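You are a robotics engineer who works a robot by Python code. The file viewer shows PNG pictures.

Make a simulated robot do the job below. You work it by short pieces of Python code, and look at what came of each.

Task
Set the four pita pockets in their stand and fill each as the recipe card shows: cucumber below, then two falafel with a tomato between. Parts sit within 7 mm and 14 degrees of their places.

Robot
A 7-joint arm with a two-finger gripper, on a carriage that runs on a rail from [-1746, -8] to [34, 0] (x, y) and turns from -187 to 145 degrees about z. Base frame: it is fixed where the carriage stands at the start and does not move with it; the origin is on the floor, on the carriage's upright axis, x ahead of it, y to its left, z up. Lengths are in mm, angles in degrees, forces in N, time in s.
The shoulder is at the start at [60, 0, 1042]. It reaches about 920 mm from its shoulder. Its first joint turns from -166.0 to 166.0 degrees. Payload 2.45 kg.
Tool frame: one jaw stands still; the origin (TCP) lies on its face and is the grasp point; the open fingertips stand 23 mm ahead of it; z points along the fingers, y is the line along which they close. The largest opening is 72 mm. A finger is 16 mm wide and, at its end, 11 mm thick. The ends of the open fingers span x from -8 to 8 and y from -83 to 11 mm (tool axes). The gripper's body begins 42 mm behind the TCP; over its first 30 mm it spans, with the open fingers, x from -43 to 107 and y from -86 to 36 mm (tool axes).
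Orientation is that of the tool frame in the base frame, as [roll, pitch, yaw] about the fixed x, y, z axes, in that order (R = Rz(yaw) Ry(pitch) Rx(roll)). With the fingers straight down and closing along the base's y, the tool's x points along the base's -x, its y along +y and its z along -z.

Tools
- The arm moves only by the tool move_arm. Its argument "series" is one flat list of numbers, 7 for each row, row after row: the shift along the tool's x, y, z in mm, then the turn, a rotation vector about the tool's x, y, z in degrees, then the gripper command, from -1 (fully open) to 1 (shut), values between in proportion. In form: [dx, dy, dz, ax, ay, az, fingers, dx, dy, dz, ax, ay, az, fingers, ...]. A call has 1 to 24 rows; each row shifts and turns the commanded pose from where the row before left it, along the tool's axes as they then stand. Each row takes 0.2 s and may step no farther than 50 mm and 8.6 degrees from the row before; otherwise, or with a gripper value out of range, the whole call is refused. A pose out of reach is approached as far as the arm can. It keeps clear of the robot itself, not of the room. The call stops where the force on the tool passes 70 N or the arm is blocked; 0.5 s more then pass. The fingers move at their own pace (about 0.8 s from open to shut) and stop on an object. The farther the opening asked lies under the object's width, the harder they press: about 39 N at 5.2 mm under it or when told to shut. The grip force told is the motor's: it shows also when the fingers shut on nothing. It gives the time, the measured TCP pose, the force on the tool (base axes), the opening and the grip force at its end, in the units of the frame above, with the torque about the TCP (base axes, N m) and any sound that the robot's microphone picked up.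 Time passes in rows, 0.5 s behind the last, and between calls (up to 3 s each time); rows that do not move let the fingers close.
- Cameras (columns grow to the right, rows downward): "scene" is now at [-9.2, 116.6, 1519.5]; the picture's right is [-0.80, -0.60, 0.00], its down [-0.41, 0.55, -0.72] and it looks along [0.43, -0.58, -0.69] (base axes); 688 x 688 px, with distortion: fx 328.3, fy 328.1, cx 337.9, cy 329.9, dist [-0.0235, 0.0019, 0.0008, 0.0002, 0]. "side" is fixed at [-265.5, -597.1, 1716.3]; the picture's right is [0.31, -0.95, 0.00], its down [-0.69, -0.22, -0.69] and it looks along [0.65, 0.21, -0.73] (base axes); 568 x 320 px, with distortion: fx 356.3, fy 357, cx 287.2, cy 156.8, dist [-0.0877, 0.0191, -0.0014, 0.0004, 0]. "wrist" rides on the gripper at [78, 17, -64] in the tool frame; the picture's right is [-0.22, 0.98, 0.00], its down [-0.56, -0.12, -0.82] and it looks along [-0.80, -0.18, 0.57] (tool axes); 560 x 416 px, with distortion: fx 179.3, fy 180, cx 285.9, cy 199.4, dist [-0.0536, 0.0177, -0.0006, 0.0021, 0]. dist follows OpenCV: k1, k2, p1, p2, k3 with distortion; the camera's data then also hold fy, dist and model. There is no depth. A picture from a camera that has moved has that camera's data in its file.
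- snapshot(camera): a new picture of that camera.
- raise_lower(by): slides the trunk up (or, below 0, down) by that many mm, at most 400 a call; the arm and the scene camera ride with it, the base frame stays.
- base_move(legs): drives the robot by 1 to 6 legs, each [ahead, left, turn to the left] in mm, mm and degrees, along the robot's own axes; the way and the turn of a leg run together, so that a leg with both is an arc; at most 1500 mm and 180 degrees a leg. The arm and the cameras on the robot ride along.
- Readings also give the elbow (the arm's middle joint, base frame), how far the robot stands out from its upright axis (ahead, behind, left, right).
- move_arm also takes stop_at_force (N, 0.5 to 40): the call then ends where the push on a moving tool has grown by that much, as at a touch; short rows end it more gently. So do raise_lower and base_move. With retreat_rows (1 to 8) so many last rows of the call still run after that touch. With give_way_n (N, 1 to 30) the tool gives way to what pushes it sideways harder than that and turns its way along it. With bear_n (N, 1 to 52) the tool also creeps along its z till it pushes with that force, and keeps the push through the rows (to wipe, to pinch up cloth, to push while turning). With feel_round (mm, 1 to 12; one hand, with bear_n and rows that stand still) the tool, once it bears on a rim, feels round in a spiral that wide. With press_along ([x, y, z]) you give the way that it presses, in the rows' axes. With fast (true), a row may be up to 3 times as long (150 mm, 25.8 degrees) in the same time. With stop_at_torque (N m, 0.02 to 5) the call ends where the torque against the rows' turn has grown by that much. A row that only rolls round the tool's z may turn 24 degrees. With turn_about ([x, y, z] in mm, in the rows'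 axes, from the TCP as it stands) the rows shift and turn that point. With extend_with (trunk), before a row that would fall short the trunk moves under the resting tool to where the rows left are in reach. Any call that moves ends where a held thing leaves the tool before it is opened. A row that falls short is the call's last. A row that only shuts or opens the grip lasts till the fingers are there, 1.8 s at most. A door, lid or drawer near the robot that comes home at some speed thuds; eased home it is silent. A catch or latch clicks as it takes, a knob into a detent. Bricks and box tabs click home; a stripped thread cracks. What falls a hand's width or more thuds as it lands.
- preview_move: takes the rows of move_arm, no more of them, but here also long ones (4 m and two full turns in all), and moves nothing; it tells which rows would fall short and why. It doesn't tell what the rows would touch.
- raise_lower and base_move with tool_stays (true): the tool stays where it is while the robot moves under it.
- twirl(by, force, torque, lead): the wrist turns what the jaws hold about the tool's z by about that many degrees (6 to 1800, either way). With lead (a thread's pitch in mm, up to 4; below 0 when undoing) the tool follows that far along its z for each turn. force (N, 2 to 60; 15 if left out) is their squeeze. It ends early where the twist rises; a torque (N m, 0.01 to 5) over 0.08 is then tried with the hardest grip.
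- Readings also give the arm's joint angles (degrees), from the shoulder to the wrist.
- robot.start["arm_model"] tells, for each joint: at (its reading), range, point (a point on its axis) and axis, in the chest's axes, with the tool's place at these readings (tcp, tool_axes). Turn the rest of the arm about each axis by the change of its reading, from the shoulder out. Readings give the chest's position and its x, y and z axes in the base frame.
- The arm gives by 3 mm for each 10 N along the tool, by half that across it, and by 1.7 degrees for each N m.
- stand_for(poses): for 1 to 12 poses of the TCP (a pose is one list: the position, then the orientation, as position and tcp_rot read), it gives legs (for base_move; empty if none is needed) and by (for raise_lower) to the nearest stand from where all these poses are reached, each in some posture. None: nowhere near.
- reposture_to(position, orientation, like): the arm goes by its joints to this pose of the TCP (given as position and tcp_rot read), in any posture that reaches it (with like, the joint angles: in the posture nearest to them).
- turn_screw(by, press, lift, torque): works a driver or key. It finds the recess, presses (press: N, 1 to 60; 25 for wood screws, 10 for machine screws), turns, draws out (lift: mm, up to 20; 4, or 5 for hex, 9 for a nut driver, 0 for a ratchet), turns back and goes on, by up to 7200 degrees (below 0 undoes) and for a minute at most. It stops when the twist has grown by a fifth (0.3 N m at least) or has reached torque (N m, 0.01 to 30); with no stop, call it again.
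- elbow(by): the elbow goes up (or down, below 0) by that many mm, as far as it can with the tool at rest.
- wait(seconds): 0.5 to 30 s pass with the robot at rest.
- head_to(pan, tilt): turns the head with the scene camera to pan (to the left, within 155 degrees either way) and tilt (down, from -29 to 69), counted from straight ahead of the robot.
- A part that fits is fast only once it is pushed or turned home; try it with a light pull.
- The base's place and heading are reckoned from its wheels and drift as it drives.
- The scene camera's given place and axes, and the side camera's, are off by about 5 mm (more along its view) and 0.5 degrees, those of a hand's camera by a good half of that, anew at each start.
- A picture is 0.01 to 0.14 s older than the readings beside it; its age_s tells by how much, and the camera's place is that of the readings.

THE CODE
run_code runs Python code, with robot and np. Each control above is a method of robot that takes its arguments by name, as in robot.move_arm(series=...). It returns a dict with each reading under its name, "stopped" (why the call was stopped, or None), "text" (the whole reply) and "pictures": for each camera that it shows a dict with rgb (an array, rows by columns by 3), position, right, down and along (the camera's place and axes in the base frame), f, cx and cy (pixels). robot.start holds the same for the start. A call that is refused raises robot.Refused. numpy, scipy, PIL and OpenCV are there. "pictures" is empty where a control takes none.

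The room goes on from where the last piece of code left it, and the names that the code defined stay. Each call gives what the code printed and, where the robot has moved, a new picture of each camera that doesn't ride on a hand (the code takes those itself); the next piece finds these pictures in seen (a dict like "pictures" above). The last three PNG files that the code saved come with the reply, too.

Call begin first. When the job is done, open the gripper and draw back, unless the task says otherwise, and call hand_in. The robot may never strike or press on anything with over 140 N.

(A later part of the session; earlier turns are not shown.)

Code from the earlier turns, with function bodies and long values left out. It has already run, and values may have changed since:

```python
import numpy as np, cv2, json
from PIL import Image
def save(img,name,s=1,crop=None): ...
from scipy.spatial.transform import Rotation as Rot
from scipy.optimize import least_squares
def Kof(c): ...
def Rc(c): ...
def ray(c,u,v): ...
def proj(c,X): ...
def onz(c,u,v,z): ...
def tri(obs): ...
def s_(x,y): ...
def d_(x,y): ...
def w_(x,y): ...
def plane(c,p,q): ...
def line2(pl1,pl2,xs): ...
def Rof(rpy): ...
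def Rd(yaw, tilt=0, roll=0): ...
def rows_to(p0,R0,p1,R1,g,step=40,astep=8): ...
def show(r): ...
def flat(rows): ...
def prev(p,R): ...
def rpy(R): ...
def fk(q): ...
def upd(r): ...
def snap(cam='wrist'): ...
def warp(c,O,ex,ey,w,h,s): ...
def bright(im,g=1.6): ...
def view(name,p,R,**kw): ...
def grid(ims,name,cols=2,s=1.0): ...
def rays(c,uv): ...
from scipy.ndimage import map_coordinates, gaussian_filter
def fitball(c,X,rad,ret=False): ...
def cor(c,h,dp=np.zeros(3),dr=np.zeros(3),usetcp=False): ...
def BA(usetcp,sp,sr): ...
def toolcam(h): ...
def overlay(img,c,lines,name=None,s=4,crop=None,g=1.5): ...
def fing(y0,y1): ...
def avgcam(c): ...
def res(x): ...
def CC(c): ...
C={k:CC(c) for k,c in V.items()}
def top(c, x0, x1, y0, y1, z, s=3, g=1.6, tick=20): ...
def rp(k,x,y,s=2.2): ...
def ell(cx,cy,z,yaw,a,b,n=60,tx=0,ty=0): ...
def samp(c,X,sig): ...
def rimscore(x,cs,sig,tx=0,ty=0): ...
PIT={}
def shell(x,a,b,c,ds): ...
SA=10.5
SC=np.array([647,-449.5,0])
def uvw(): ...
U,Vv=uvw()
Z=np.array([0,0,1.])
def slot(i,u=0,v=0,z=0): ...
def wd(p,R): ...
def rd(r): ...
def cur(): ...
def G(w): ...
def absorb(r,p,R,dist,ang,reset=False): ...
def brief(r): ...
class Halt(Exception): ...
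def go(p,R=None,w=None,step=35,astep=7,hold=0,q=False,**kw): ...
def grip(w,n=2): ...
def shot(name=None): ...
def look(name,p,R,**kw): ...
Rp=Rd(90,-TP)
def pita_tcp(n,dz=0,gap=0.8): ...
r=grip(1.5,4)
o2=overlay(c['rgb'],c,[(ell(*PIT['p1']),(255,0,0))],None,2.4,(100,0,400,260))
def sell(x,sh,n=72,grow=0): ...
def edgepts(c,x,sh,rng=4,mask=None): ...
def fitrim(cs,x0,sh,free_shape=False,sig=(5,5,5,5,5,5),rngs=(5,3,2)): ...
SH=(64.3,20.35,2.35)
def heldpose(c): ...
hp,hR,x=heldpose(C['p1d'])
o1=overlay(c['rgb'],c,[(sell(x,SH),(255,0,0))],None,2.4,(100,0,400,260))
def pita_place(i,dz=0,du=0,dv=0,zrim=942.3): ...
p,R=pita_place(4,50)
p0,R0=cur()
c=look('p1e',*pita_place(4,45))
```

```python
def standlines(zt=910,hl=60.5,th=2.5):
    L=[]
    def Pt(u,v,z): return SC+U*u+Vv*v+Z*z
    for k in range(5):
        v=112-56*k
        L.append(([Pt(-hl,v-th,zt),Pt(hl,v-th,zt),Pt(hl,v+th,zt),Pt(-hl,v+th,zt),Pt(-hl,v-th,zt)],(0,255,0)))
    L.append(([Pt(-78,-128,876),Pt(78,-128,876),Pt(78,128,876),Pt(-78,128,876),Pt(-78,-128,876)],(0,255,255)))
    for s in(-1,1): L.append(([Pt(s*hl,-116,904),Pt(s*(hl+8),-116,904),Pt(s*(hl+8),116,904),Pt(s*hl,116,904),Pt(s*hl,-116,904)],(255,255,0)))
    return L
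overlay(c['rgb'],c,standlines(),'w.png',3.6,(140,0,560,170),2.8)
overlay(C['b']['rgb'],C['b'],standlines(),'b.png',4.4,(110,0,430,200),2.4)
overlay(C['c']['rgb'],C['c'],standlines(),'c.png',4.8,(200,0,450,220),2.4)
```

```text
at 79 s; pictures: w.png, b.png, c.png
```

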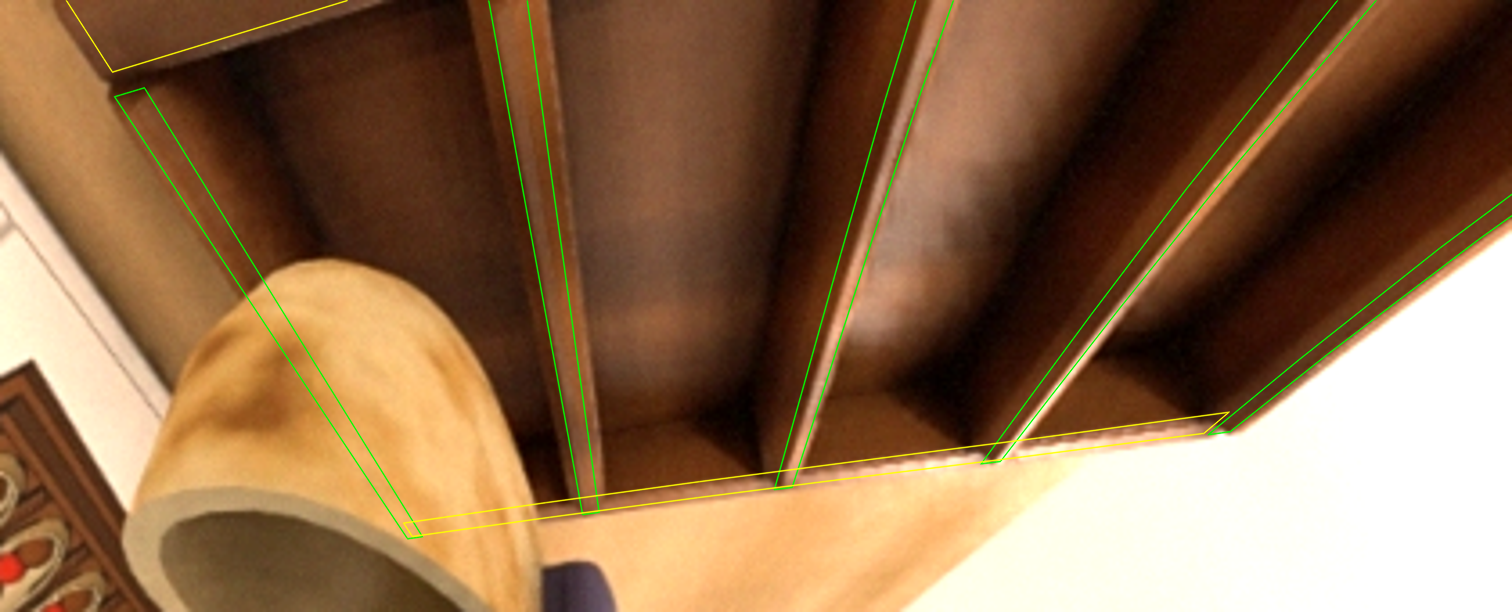

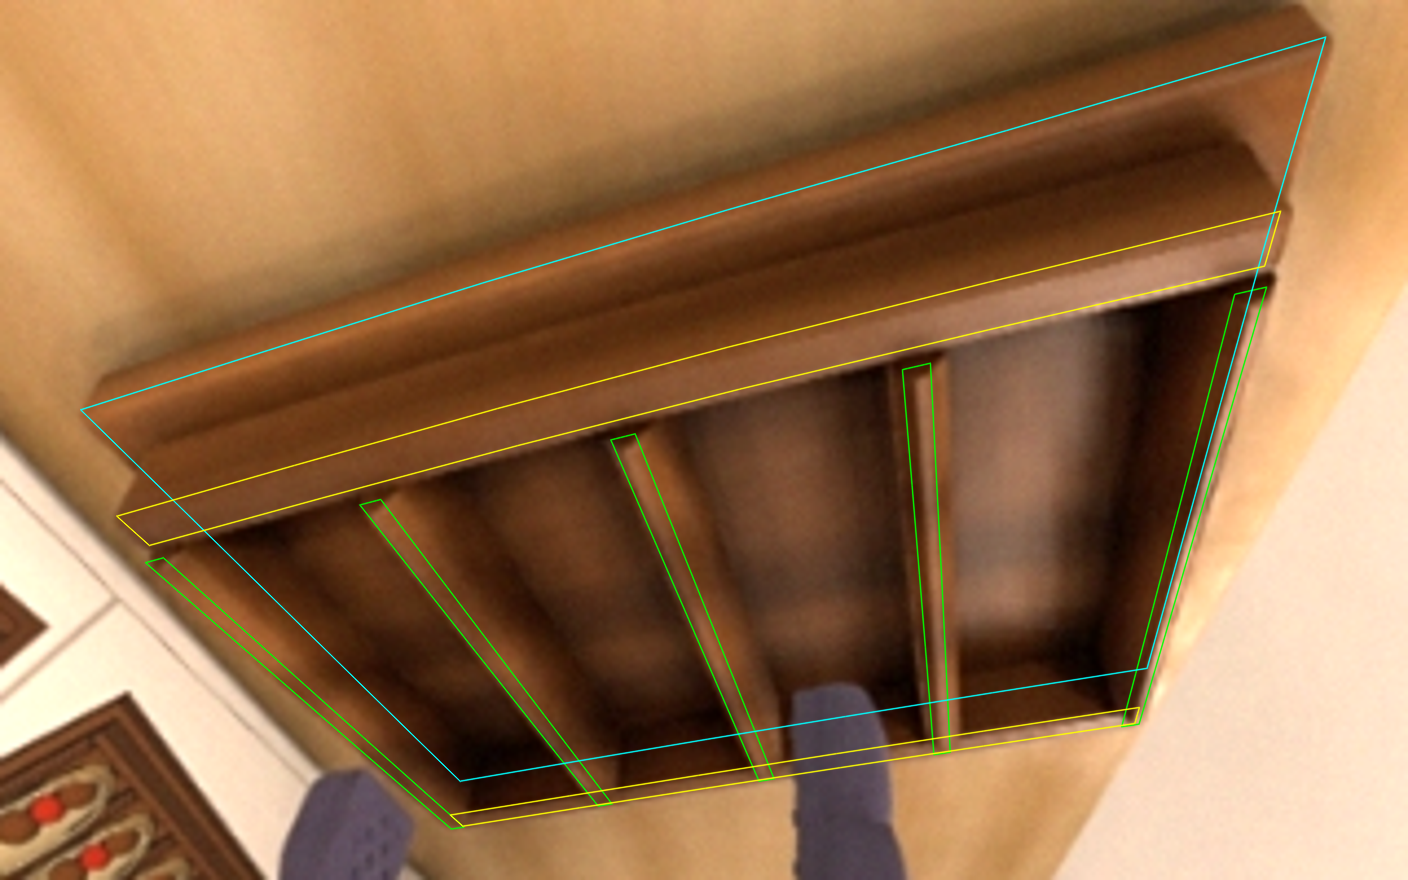

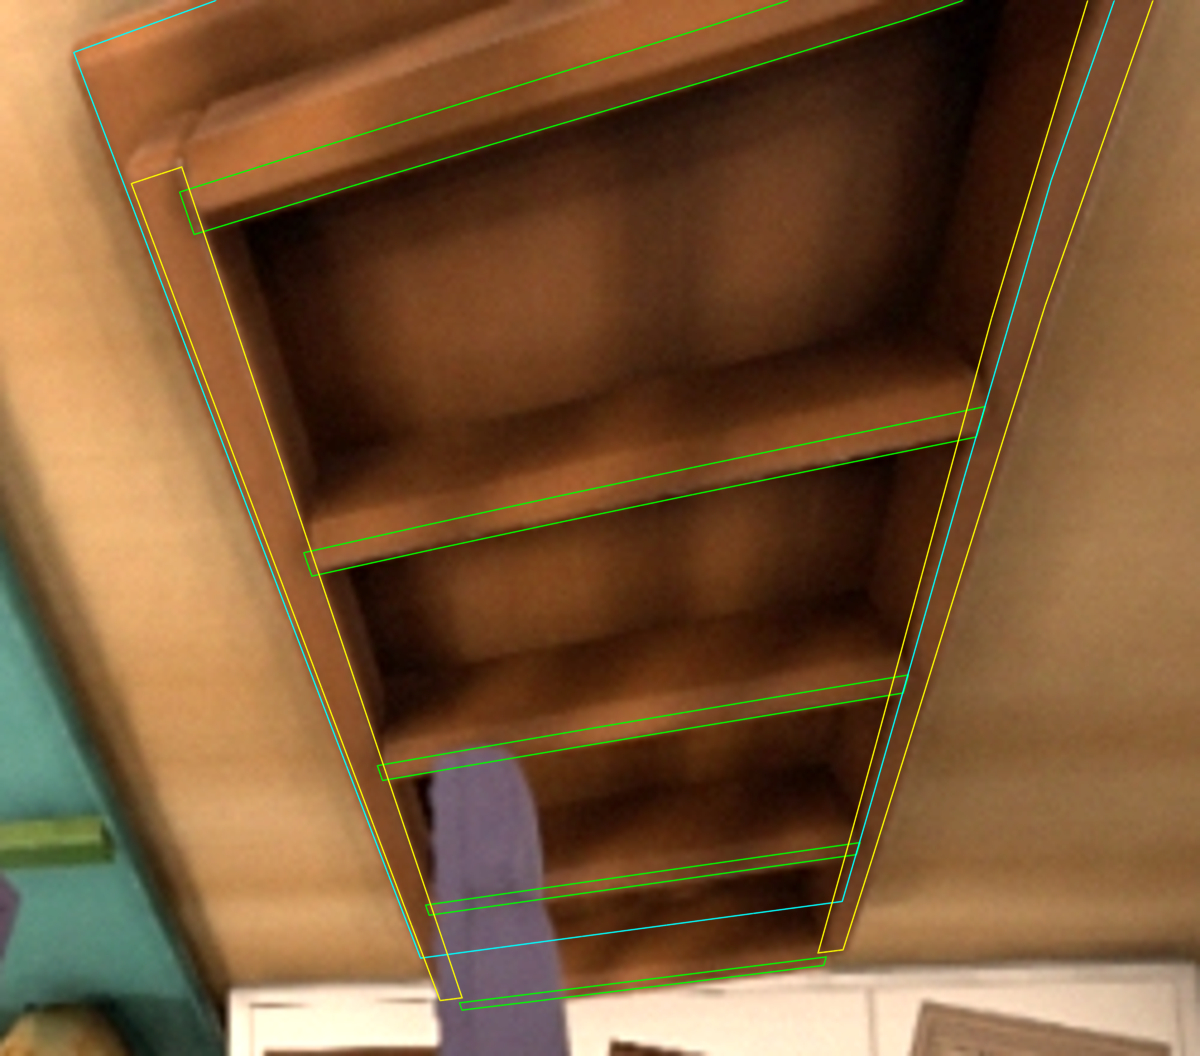

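```python
SC=SC+0.5*U+0.7*Vv
def slot(i,u=0,v=0,z=0): return SC+U*u+Vv*(56.2*(2.5-i)+v)+Z*z
r=go(*pita_place(4,15),step=10,stop_at_force=3)
if not r['stopped']:
    r=go(*pita_place(4,-5),step=2,stop_at_force=3)
p,R=cur();print('rim centre',p+R@hp,slot(4),r['moment'])
c=shot('p1f');overlay(c['rgb'],c,standlines(),'w.png',2.4,None,1.8);
```

```text
t 80.9 pos [651.3, -511.8, 959.0] F [-0.4, 0.7, 0.1] w 3.9 gf 36.8 J [24, 71, 35, 44, -41, 67, -65] 
t 83.0 pos [650.8, -511.2, 945.9] F [0.8, -0.2, 0.9] w 3.9 gf 36.5 J [24, 71, 35, 44, -41, 66, -64] STOP stopped in row 8: the force on the tool changed by as much as was asked; the commanded pose now lies on the row's line, as far along as the tool got
   err [-0.09 -1.4   6.68] [-0.16 -0.06  0.21]
rim centre [ 662.72 -532.97  944.05] [ 662.73 -531.61    0.  ] [-0.05, -0.01, -0.03]
at 83 s; pictures: scene, side, w.png
```

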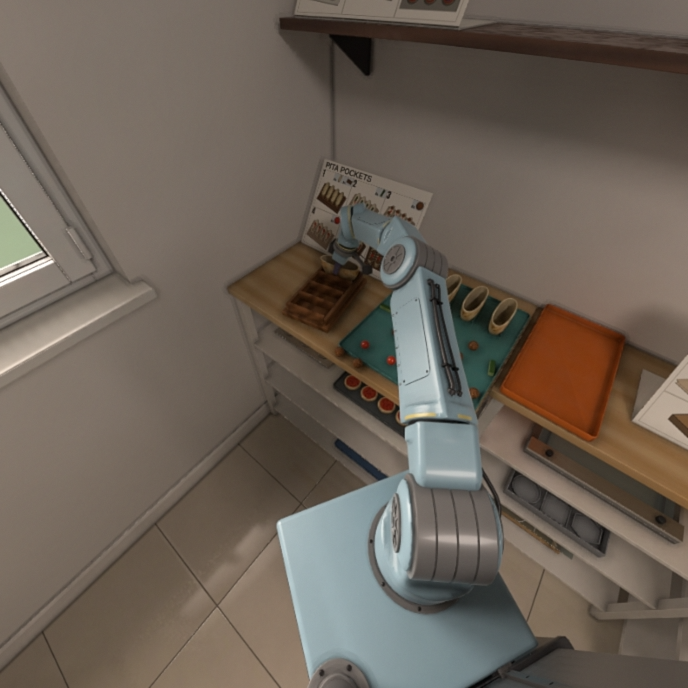

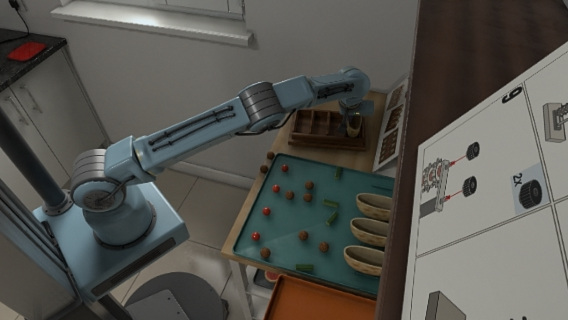

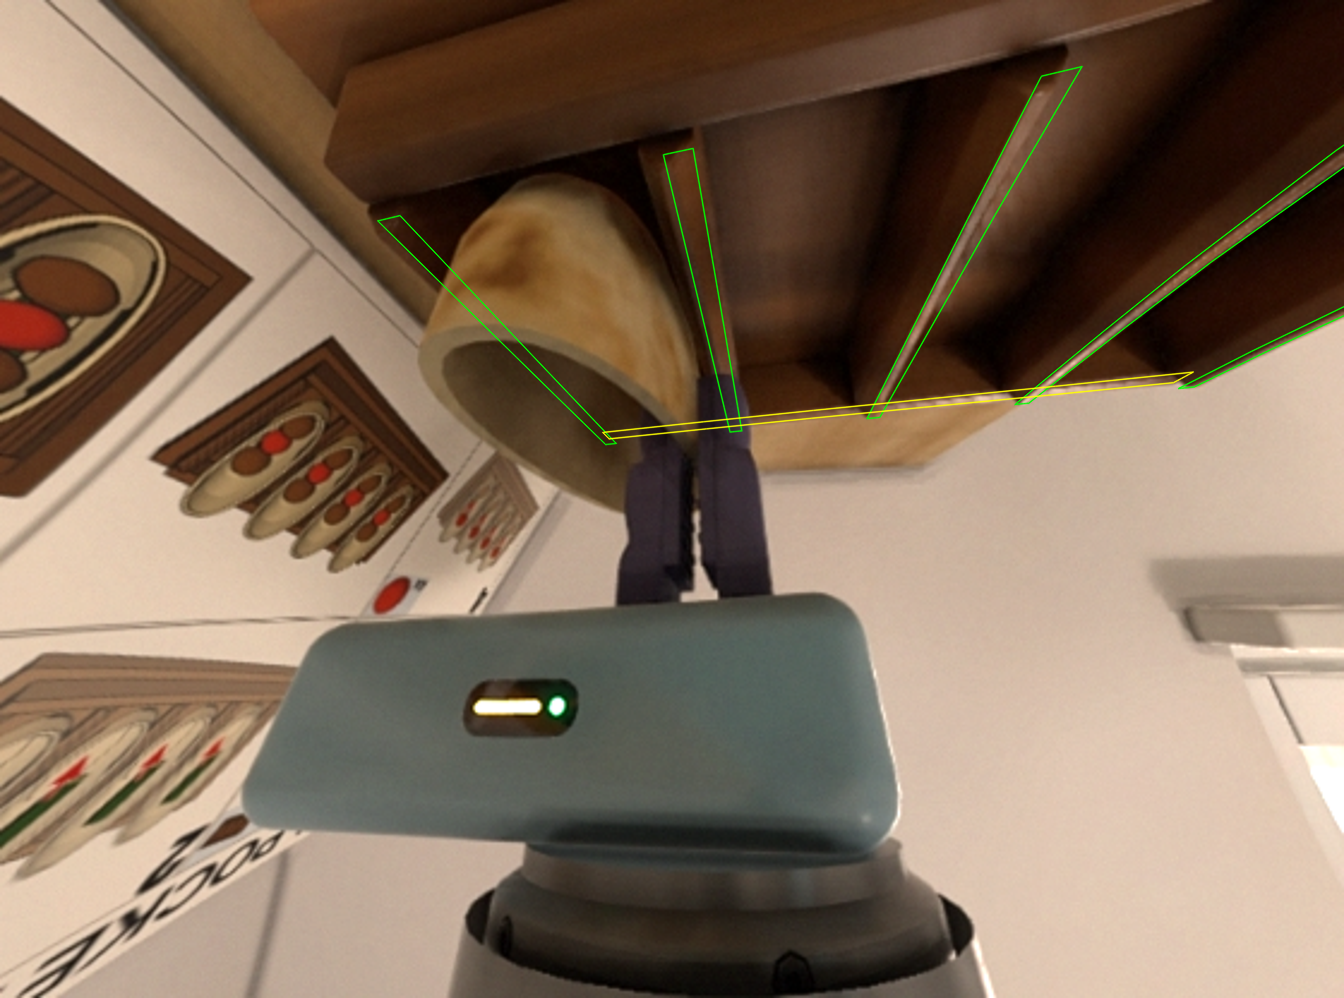

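```python
grip(14,3);p,R=cur()
go(p+3*Vv,step=3);go(p+3*Vv+45*Z,step=15)
c=look('s1',slot(4,0,15,1020),Rd(180+SA,-16))
def standfit(cs,i,sig=(3,3,3,3,3,3)):
    x0=np.r_[slot(i,0,0,942),SA,0,0];x,_,e,n=fitrim(cs,x0,SH,sig=sig)
    d=x[:3]-slot(i);print('slot',i,'u,v,z',np.array([d@U,d@Vv,d[2]]),'yaw,roll,pitch',x[3:]-[SA,0,0],'rms',round(e,2),n);return x
c2=look('s2',slot(3,0,0,1020),Rd(120,-10))
x=standfit([c,c2],4)
grid([overlay(k['rgb'],k,[(sell(x,SH),(255,0,0))],None,2.4,(0,0,560,220)) for k in (c,c2)],'w.png',1)
```

```text
t 84.0 pos [650.8, -511.1, 945.8] F [0.0, -0.5, 0.7] w 13.8 gf 0.0 J [24, 71, 35, 44, -41, 66, -64] 
t 84.5 pos [651.0, -506.4, 946.4] F [-0.1, 0.0, 0.1] w 13.8 gf 0.1 J [24, 71, 35, 46, -41, 65, -63] 
t 85.7 pos [651.4, -509.0, 993.4] F [0.1, 0.2, 0.8] w 13.8 gf 0.0 J [23, 68, 34, 43, -41, 71, -66] 
t 86.5 pos [658.2, -517.2, 1018.7] F [-0.3, 0.3, -1.3] w 13.8 gf 0.1 J [17, 73, 31, 23, -44, 90, -75] 
t 89.2 pos [651.4, -476.7, 1020.9] F [0.2, 0.2, -0.9] w 13.8 gf 0.0 J [12, 61, 15, 46, -41, 76, 10] 
slot 4 u,v,z [ -0.82  -1.01 945.16] yaw,roll,pitch [-0.03 -0.87 -0.33] rms 0.37 127
at 89 s; pictures: scene, side, w.png
```

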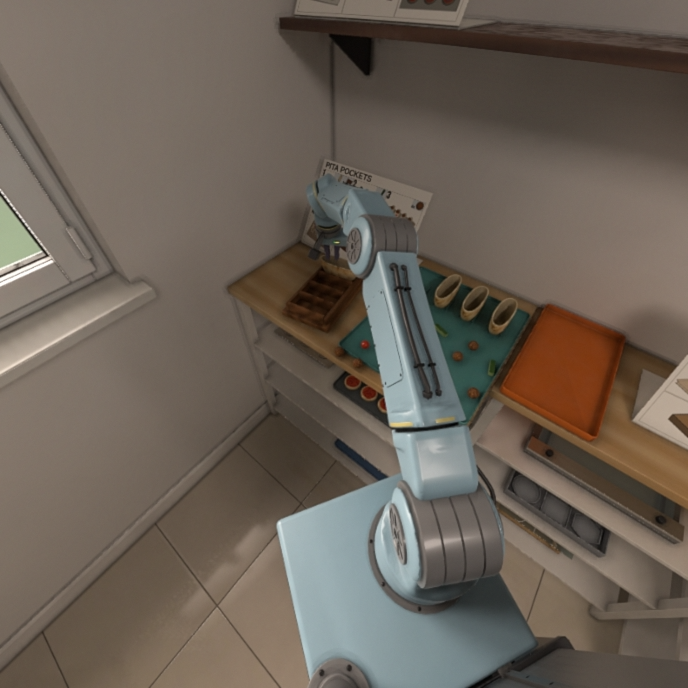

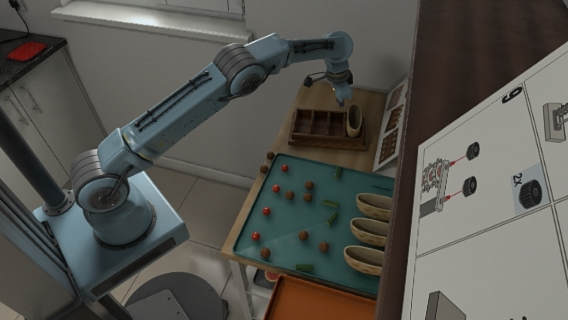

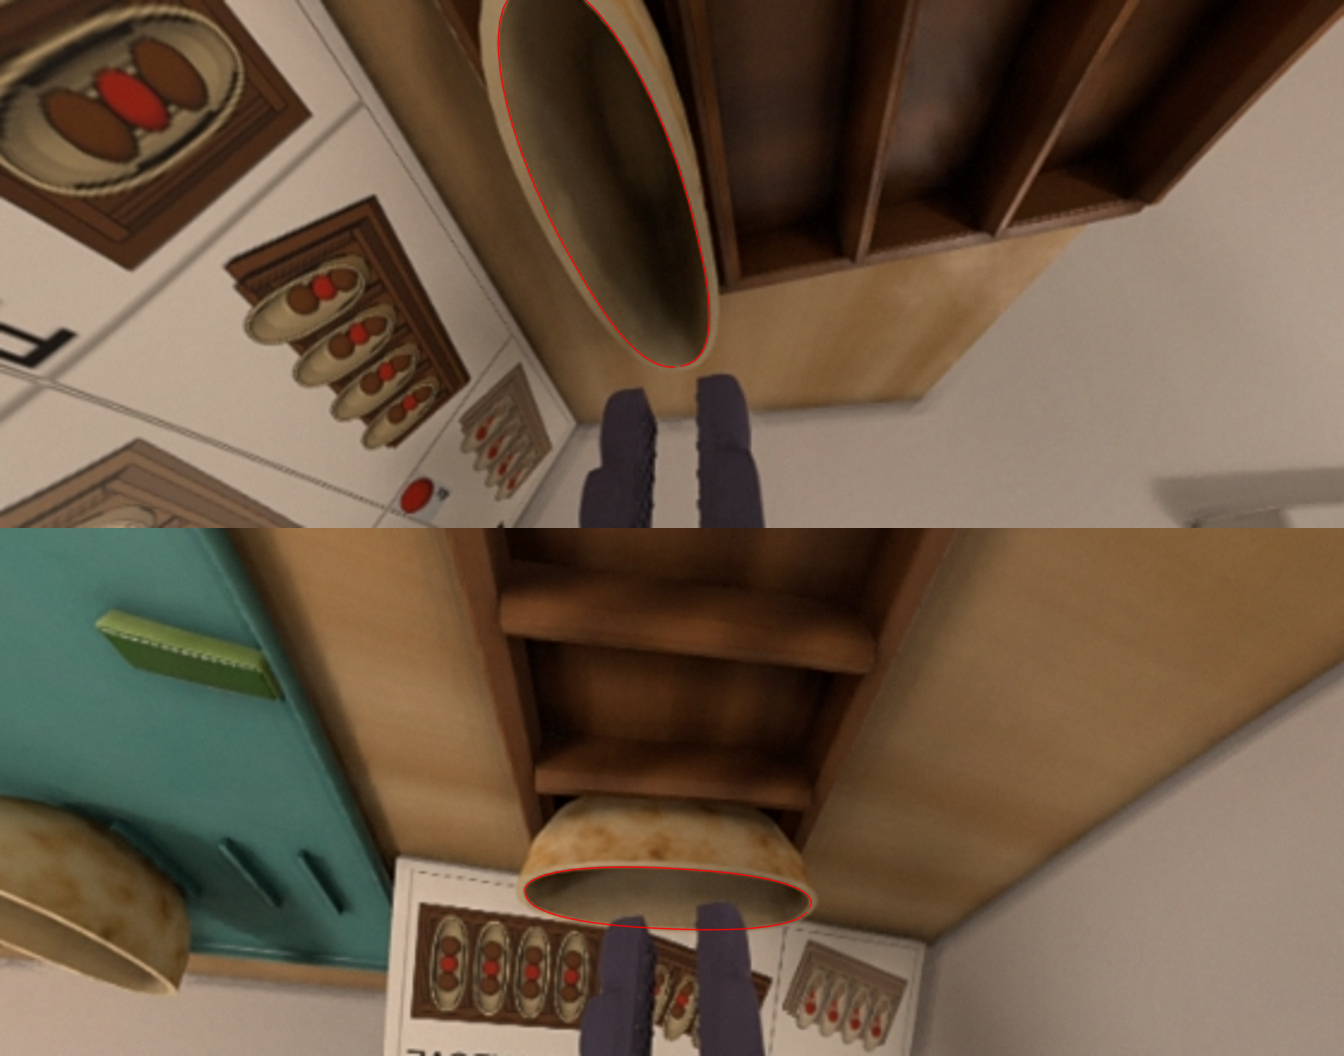

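```python
def pick_pita(n):
    global hp,hR
    t=pita_tcp(n,40,4)
    go([t[0],-600,1020],Rp,w=18,q=True)
    c=look(n+'a',t,Rp)
    x0=np.r_[PIT[n][:4],0,0];x,_,e,m=fitrim([c],x0,SH,sig=(2,2,.5,1,.3,.3));print('rim shift',x-x0,round(e,2),m)
    assert np.abs(x-x0)[:2].max()<3
    PIT[n][:2]=(PIT[n][:2]+x[:2])/2
    r=go(pita_tcp(n,0,4),Rp,step=10,stop_at_force=4)
    assert not r['stopped']
    go(pita_tcp(n,0,0.0),Rp,step=2,q=True)
    grip(8,2);r=grip(1.5,4)
    assert 3<r['width']<6
    p,R=cur();go(p+[0,0,20],step=6,q=True);go(p+[0,30,105],step=25,hold=1)
    c=shot(n+'d');hp,hR,x=heldpose(c)
    return overlay(c['rgb'],c,[(sell(x,SH),(255,0,0))],None,2.4,(0,0,560,230))
def carry_pita(i):
    p,R=pita_place(i,90,zrim=944);p0,R0=cur()
    go([max(p0[0],380),-520,1040],R0,q=True)
    go([540,-470,1040],R,q=True)
    go(pita_place(i,88,0,8,zrim=944)[0],R,q=True)
    c=look('pe%d'%i,*pita_place(i,45,zrim=944),step=15)
    return overlay(c['rgb'],c,standlines(909),None,2.4,(0,0,560,230),2)
go([540,-480,1040],Rd(110,-15))
o1=pick_pita('p2');o2=carry_pita(3);grid([o1,o2],'w.png',1)
```

```text
t 90.5 pos [539.8, -480.5, 1038.3] F [-0.6, 0.1, -0.1] w 13.8 gf 0.1 J [19, 44, 13, 80, -36, 51, 28] 
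t 93.3 pos [378.7, -661.7, 970.2] F [-0.1, -0.5, -0.5] w 18.2 gf 0.1 J [35, 55, 6, 68, -32, 47, 28] 
rim shift [ 0.58  0.06  0.29  0.28  0.1  -0.06] 0.15 60
t 95.2 pos [378.8, -658.7, 931.9] F [-0.1, -0.1, -0.3] w 18.2 gf 0.2 J [34, 58, 5, 69, -32, 43, 31] 
t 97.0 pos [372.8, -660.0, 932.4] F [0.2, 0.2, -0.9] w 7.8 gf 0.1 J [35, 58, 5, 70, -32, 42, 30] 
t 98.6 pos [371.9, -659.7, 931.4] F [-1.7, -0.2, 3.6] w 4.5 gf 36.9 J [35, 58, 5, 70, -32, 42, 30] 
t 101.0 pos [373.8, -628.0, 1035.6] F [-0.3, 0.4, -0.8] w 3.9 gf 36.7 J [35, 46, 7, 76, -33, 50, 28] 
held [ 1.97  0.28 -1.05 -1.19 -2.54 -0.12] 0.21 46
   err [ 0.74 -2.43 -1.11] [0.14 0.03 0.15]
t 107.6 pos [641.0, -452.9, 991.8] F [-0.2, 0.5, -0.4] w 3.9 gf 36.8 J [28, 62, 42, 63, -47, 59, -51]
at 108 s; pictures: scene, side, w.png
```

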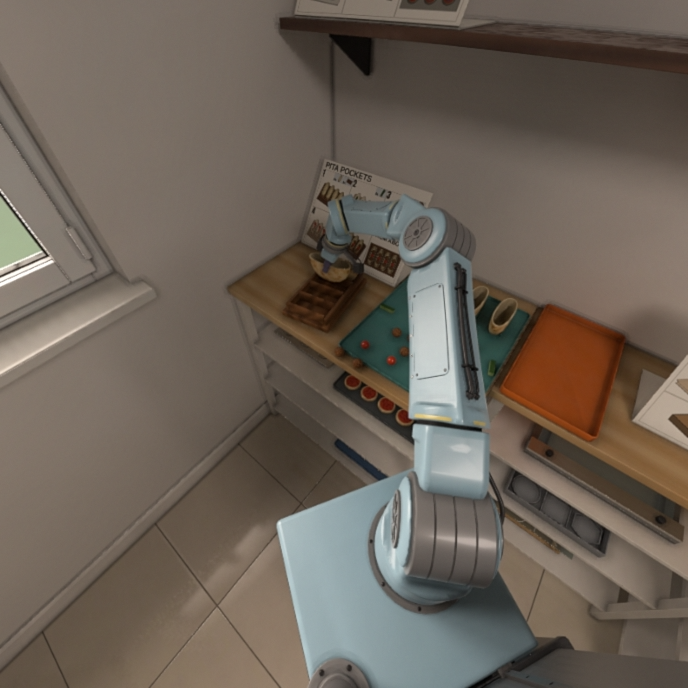

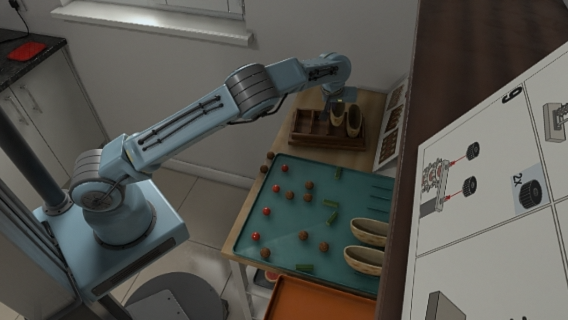

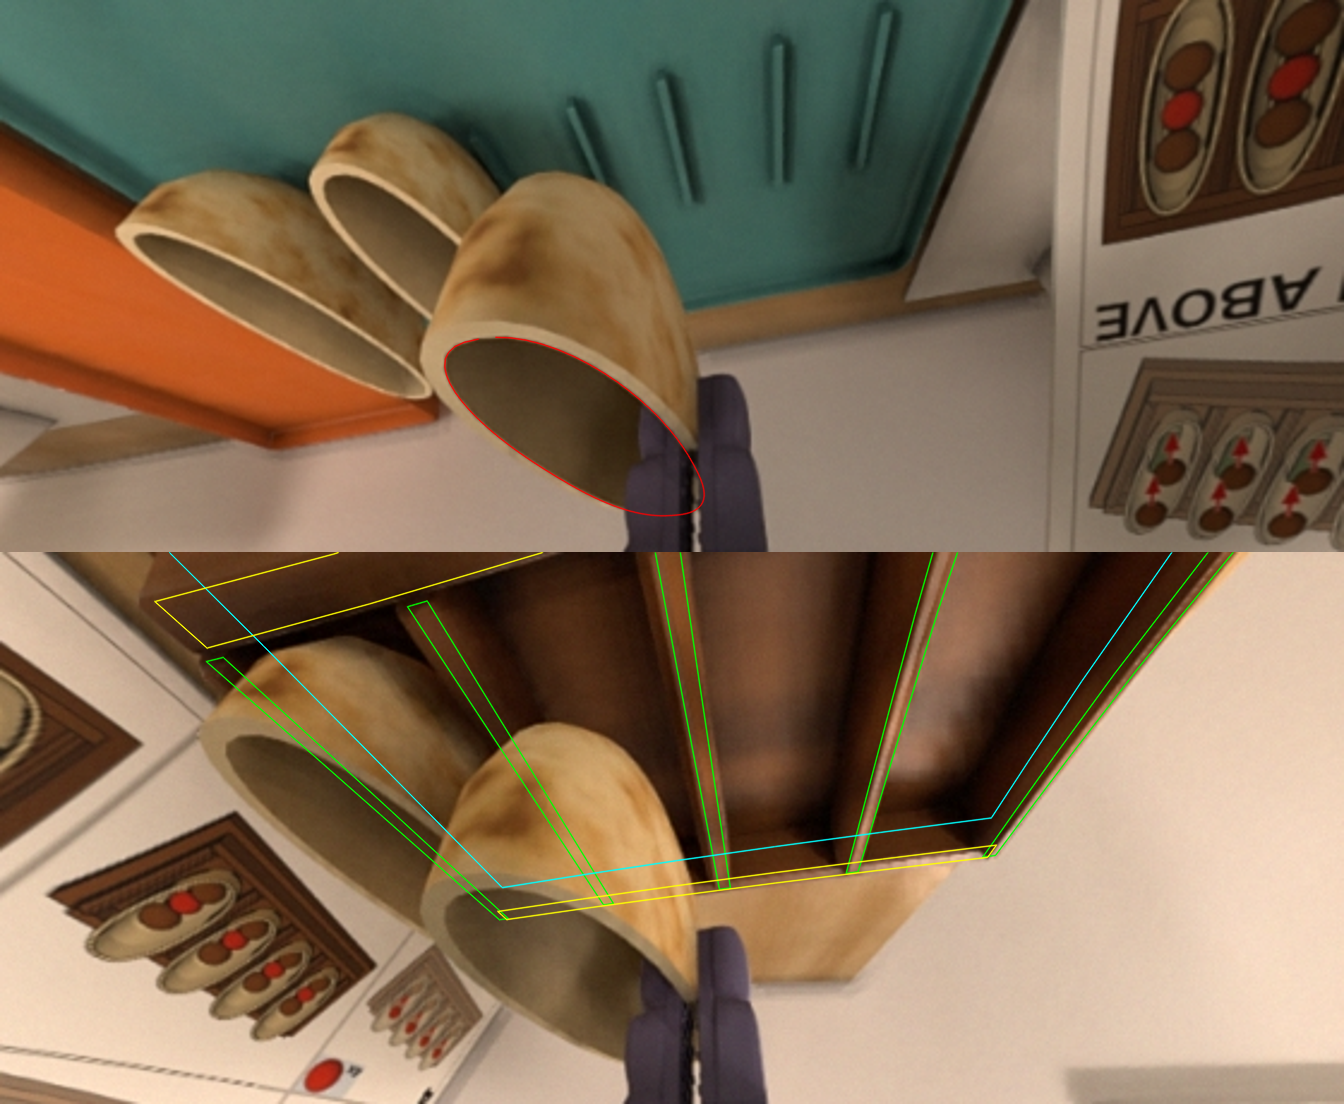

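```python
def set_pita(i):
    r=go(*pita_place(i,10,zrim=944),step=10,stop_at_force=3)
    assert not r['stopped']
    r=go(*pita_place(i,-4,zrim=944),step=1.5,stop_at_force=3)
    p,R=cur();d=p+R@hp-slot(i);print('rim centre',d@U,d@Vv,d[2]);assert d[2]<946.5
    grip(14,3)
    go(p+3*Vv,step=3,q=True);go(p+3*Vv+45*Z,step=15,q=True)
    c=look('st%d'%i,slot(i,0,15,1035),Rd(180+SA,-12),q=True)
    x=standfit([c],i,(3,3,1,3,1,1))
    return overlay(c['rgb'],c,[(sell(x,SH),(255,0,0))],None,2.4,(0,0,560,200))
o0=set_pita(3)
go([540,-480,1040],Rd(110,-15),q=True)
o1=pick_pita('p3');o2=carry_pita(2);grid([o1,o2],'w.png',1);Image.fromarray(o0).save('o.png')
```

```text
t 109.4 pos [638.9, -453.8, 957.7] F [0.2, 0.4, -0.4] w 3.9 gf 36.7 J [28, 64, 41, 64, -47, 55, -49] 
t 111.9 pos [639.8, -454.8, 947.7] F [0.2, 0.1, 0.2] w 3.9 gf 36.6 J [28, 65, 41, 64, -47, 54, -49] STOP stopped in row 10: the force on the tool changed by as much as was asked; the commanded pose now lies on the row's line, as far along as the tool got
   err [-1.12 -0.31  4.85] [ 0.06  0.02 -0.06]
rim centre -1.1813326392432344 -0.10565047192583417 944.8273574692669
t 112.8 pos [639.9, -454.7, 947.7] F [0.7, -0.2, 0.2] w 14.0 gf 0.0 J [28, 65, 41, 64, -47, 54, -49] 
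slot 3 u,v,z [ -0.27   0.37 943.87] yaw,roll,pitch [-0.06 -0.31 -0.06] rms 0.12 61
t 121.4 pos [297.3, -660.0, 971.3] F [-0.3, -0.8, 0.0] w 18.3 gf 0.0 J [44, 51, 10, 79, -35, 41, 27] 
   err [ 4.64 -0.45 -0.17] [0.1  0.1  0.17]
rim shift [ 0.57 -0.75  0.38  0.1   0.12 -0.  ] 0.13 60
t 123.5 pos [293.3, -659.2, 931.8] F [-0.6, -0.5, 0.1] w 18.3 gf 0.1 J [44, 54, 9, 80, -36, 36, 31] 
t 125.2 pos [287.3, -659.4, 930.8] F [0.3, -0.8, -0.1] w 7.9 gf 0.1 J [45, 54, 9, 80, -36, 35, 31] 
t 126.8 pos [287.3, -658.3, 930.8] F [0.6, -0.4, 0.6] w 4.5 gf 36.6 J [45, 54, 9, 80, -36, 35, 31] 
t 129.5 pos [287.1, -628.9, 1037.4] F [0.2, -0.2, -0.3] w 4.1 gf 35.9 J [46, 42, 12, 85, -36, 44, 27] 
held [ 1.89  0.59  0.22 -0.62 -1.81  0.17] 0.35 47
t 136.8 pos [629.6, -399.4, 990.4] F [0.5, -0.1, -0.7] w 4.1 gf 36.5 J [29, 57, 44, 77, -49, 52, -38]
at 137 s; pictures: scene, side, w.png, o.png
```

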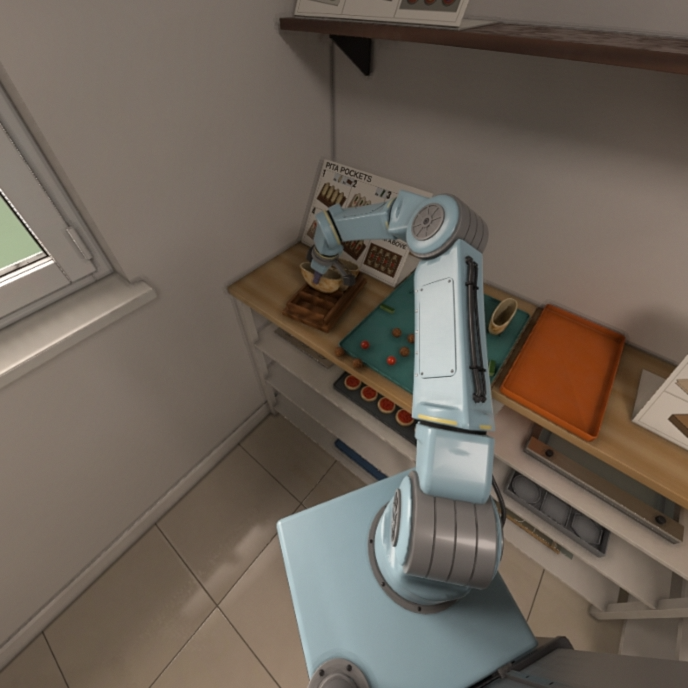

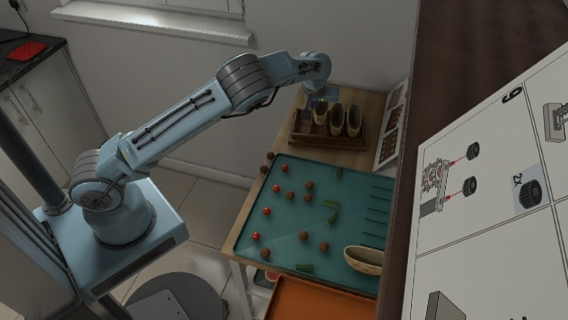

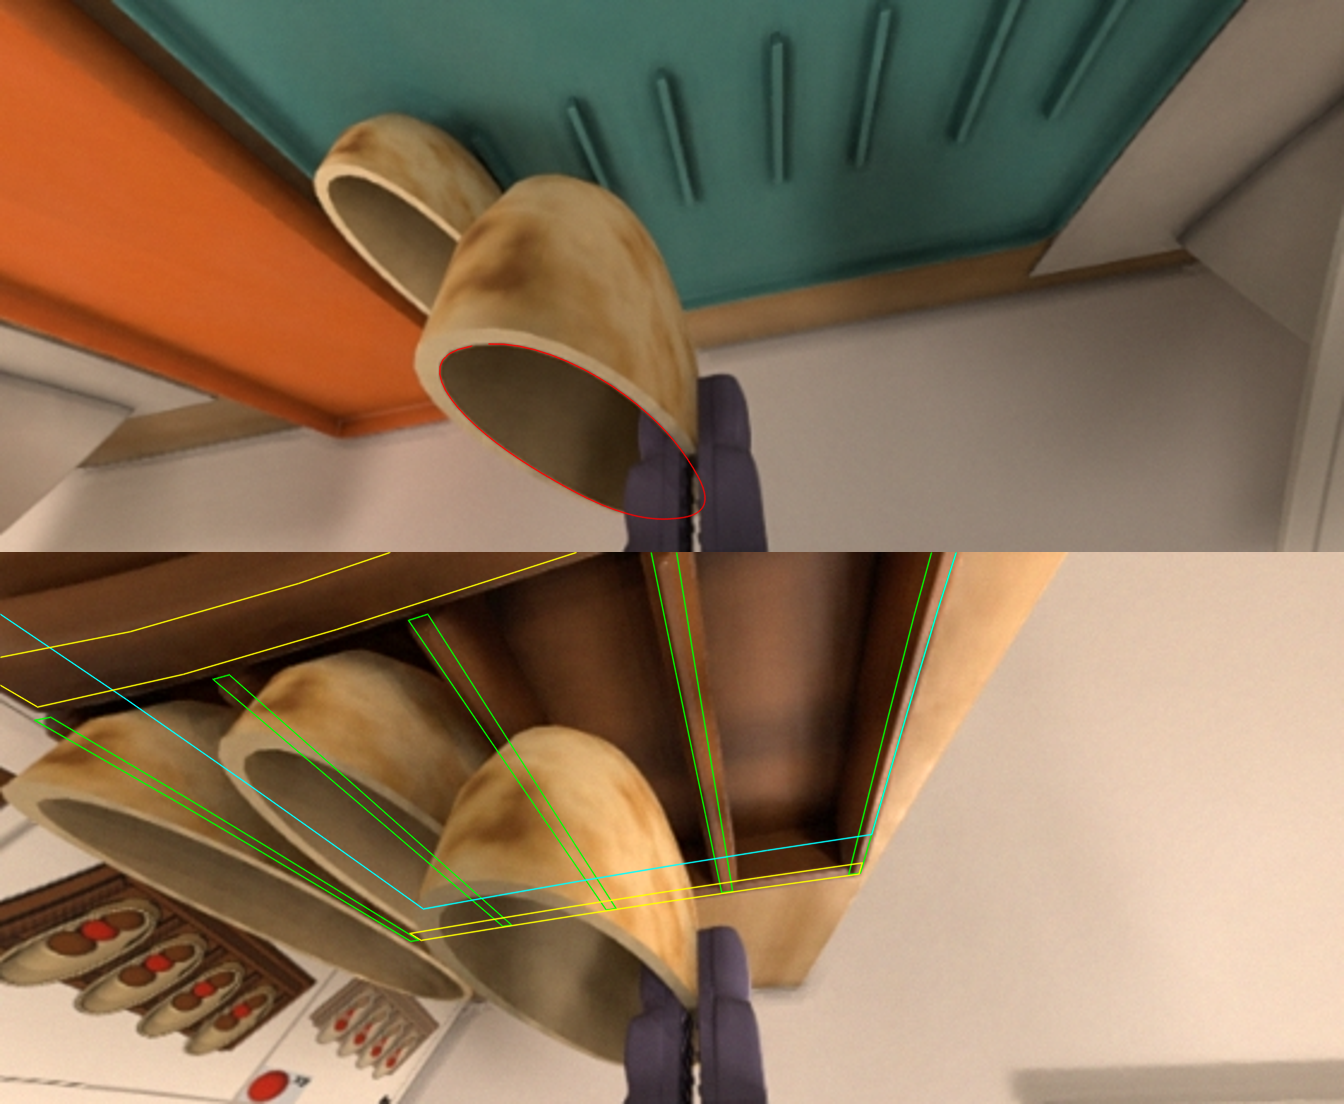

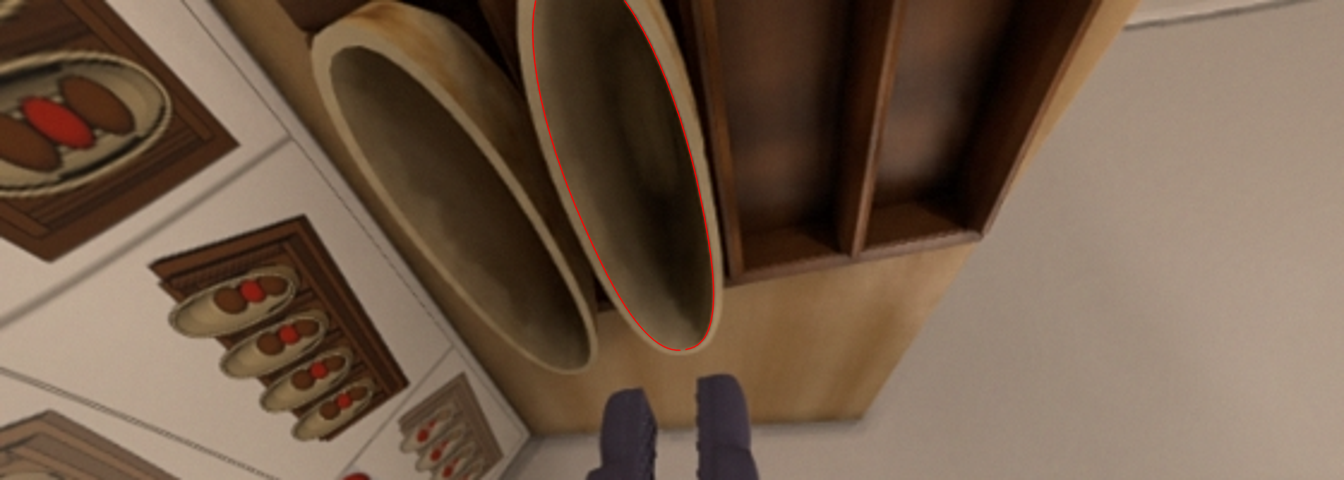

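```python
_go=go
def go(p,R=None,hold=None,**kw):
    if hold is None: hold=0 if 'stop_at_force' in kw else 1
    return _go(p,R,hold=hold,**kw)
o0=set_pita(2)
go([540,-480,1040],Rd(110,-15),q=True)
o1=pick_pita('p4');o2=carry_pita(1);grid([o1,o2],'w.png',1);Image.fromarray(o0).save('o.png')
```

```text
t 138.7 pos [630.6, -400.2, 955.0] F [0.7, 0.0, -1.4] w 4.1 gf 36.7 J [29, 60, 43, 77, -50, 48, -36] 
t 140.9 pos [631.9, -399.1, 946.8] F [-0.8, 0.0, 0.1] w 4.3 gf 36.5 J [28, 61, 42, 77, -50, 47, -36] STOP stopped in row 8: the force on the tool changed by as much as was asked; the commanded pose now lies on the row's line, as far along as the tool got
   err [ 0.68 -0.07  4.89] [-0.05 -0.06  0.02]
rim centre 0.6669415498078044 -0.1954387938640984 944.9227107985703
t 141.9 pos [632.0, -399.1, 946.8] F [-0.7, -0.3, 0.2] w 14.1 gf 0.0 J [28, 61, 42, 77, -50, 48, -36] 
slot 2 u,v,z [ -0.78   0.96 944.19] yaw,roll,pitch [-0.61 -0.32 -0.22] rms 0.12 59
   err [-1.89 -0.2   0.72] [-0.29 -0.19 -0.23]
   err [0.57 2.07 1.41] [0.08 0.3  0.3 ]
t 151.6 pos [209.4, -660.7, 968.8] F [-0.7, -0.1, 0.0] w 18.0 gf 0.1 J [55, 48, 13, 86, -36, 35, 24] 
rim shift [-0.37 -1.1   1.22 -0.02  0.16 -0.09] 0.13 58
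t 153.6 pos [206.1, -660.7, 931.4] F [0.5, -0.5, 0.5] w 18.0 gf 0.0 J [55, 52, 12, 86, -38, 31, 28] 
t 155.2 pos [203.8, -660.7, 932.6] F [-0.1, 0.3, -0.4] w 8.0 gf 0.5 J [55, 52, 13, 86, -38, 31, 27] 
t 156.8 pos [202.6, -660.2, 933.5] F [-1.5, 0.1, 2.4] w 4.4 gf 37.2 J [55, 51, 12, 86, -38, 31, 28] 
t 159.2 pos [205.1, -627.9, 1037.7] F [-0.2, -0.6, 0.2] w 3.9 gf 36.9 J [57, 39, 15, 91, -35, 40, 22] 
held [ 1.41  1.36 -2.27 -2.31 -2.85 -0.69] 0.35 46
   err [ 0.8  -1.33 -1.7 ] [-0.01  0.04 -0.05]
t 167.1 pos [622.5, -344.7, 992.8] F [-0.8, -0.8, 0.0] w 3.9 gf 36.3 J [29, 53, 45, 88, -51, 44, -29]
at 167 s; pictures: scene, side, w.png, o.png
```

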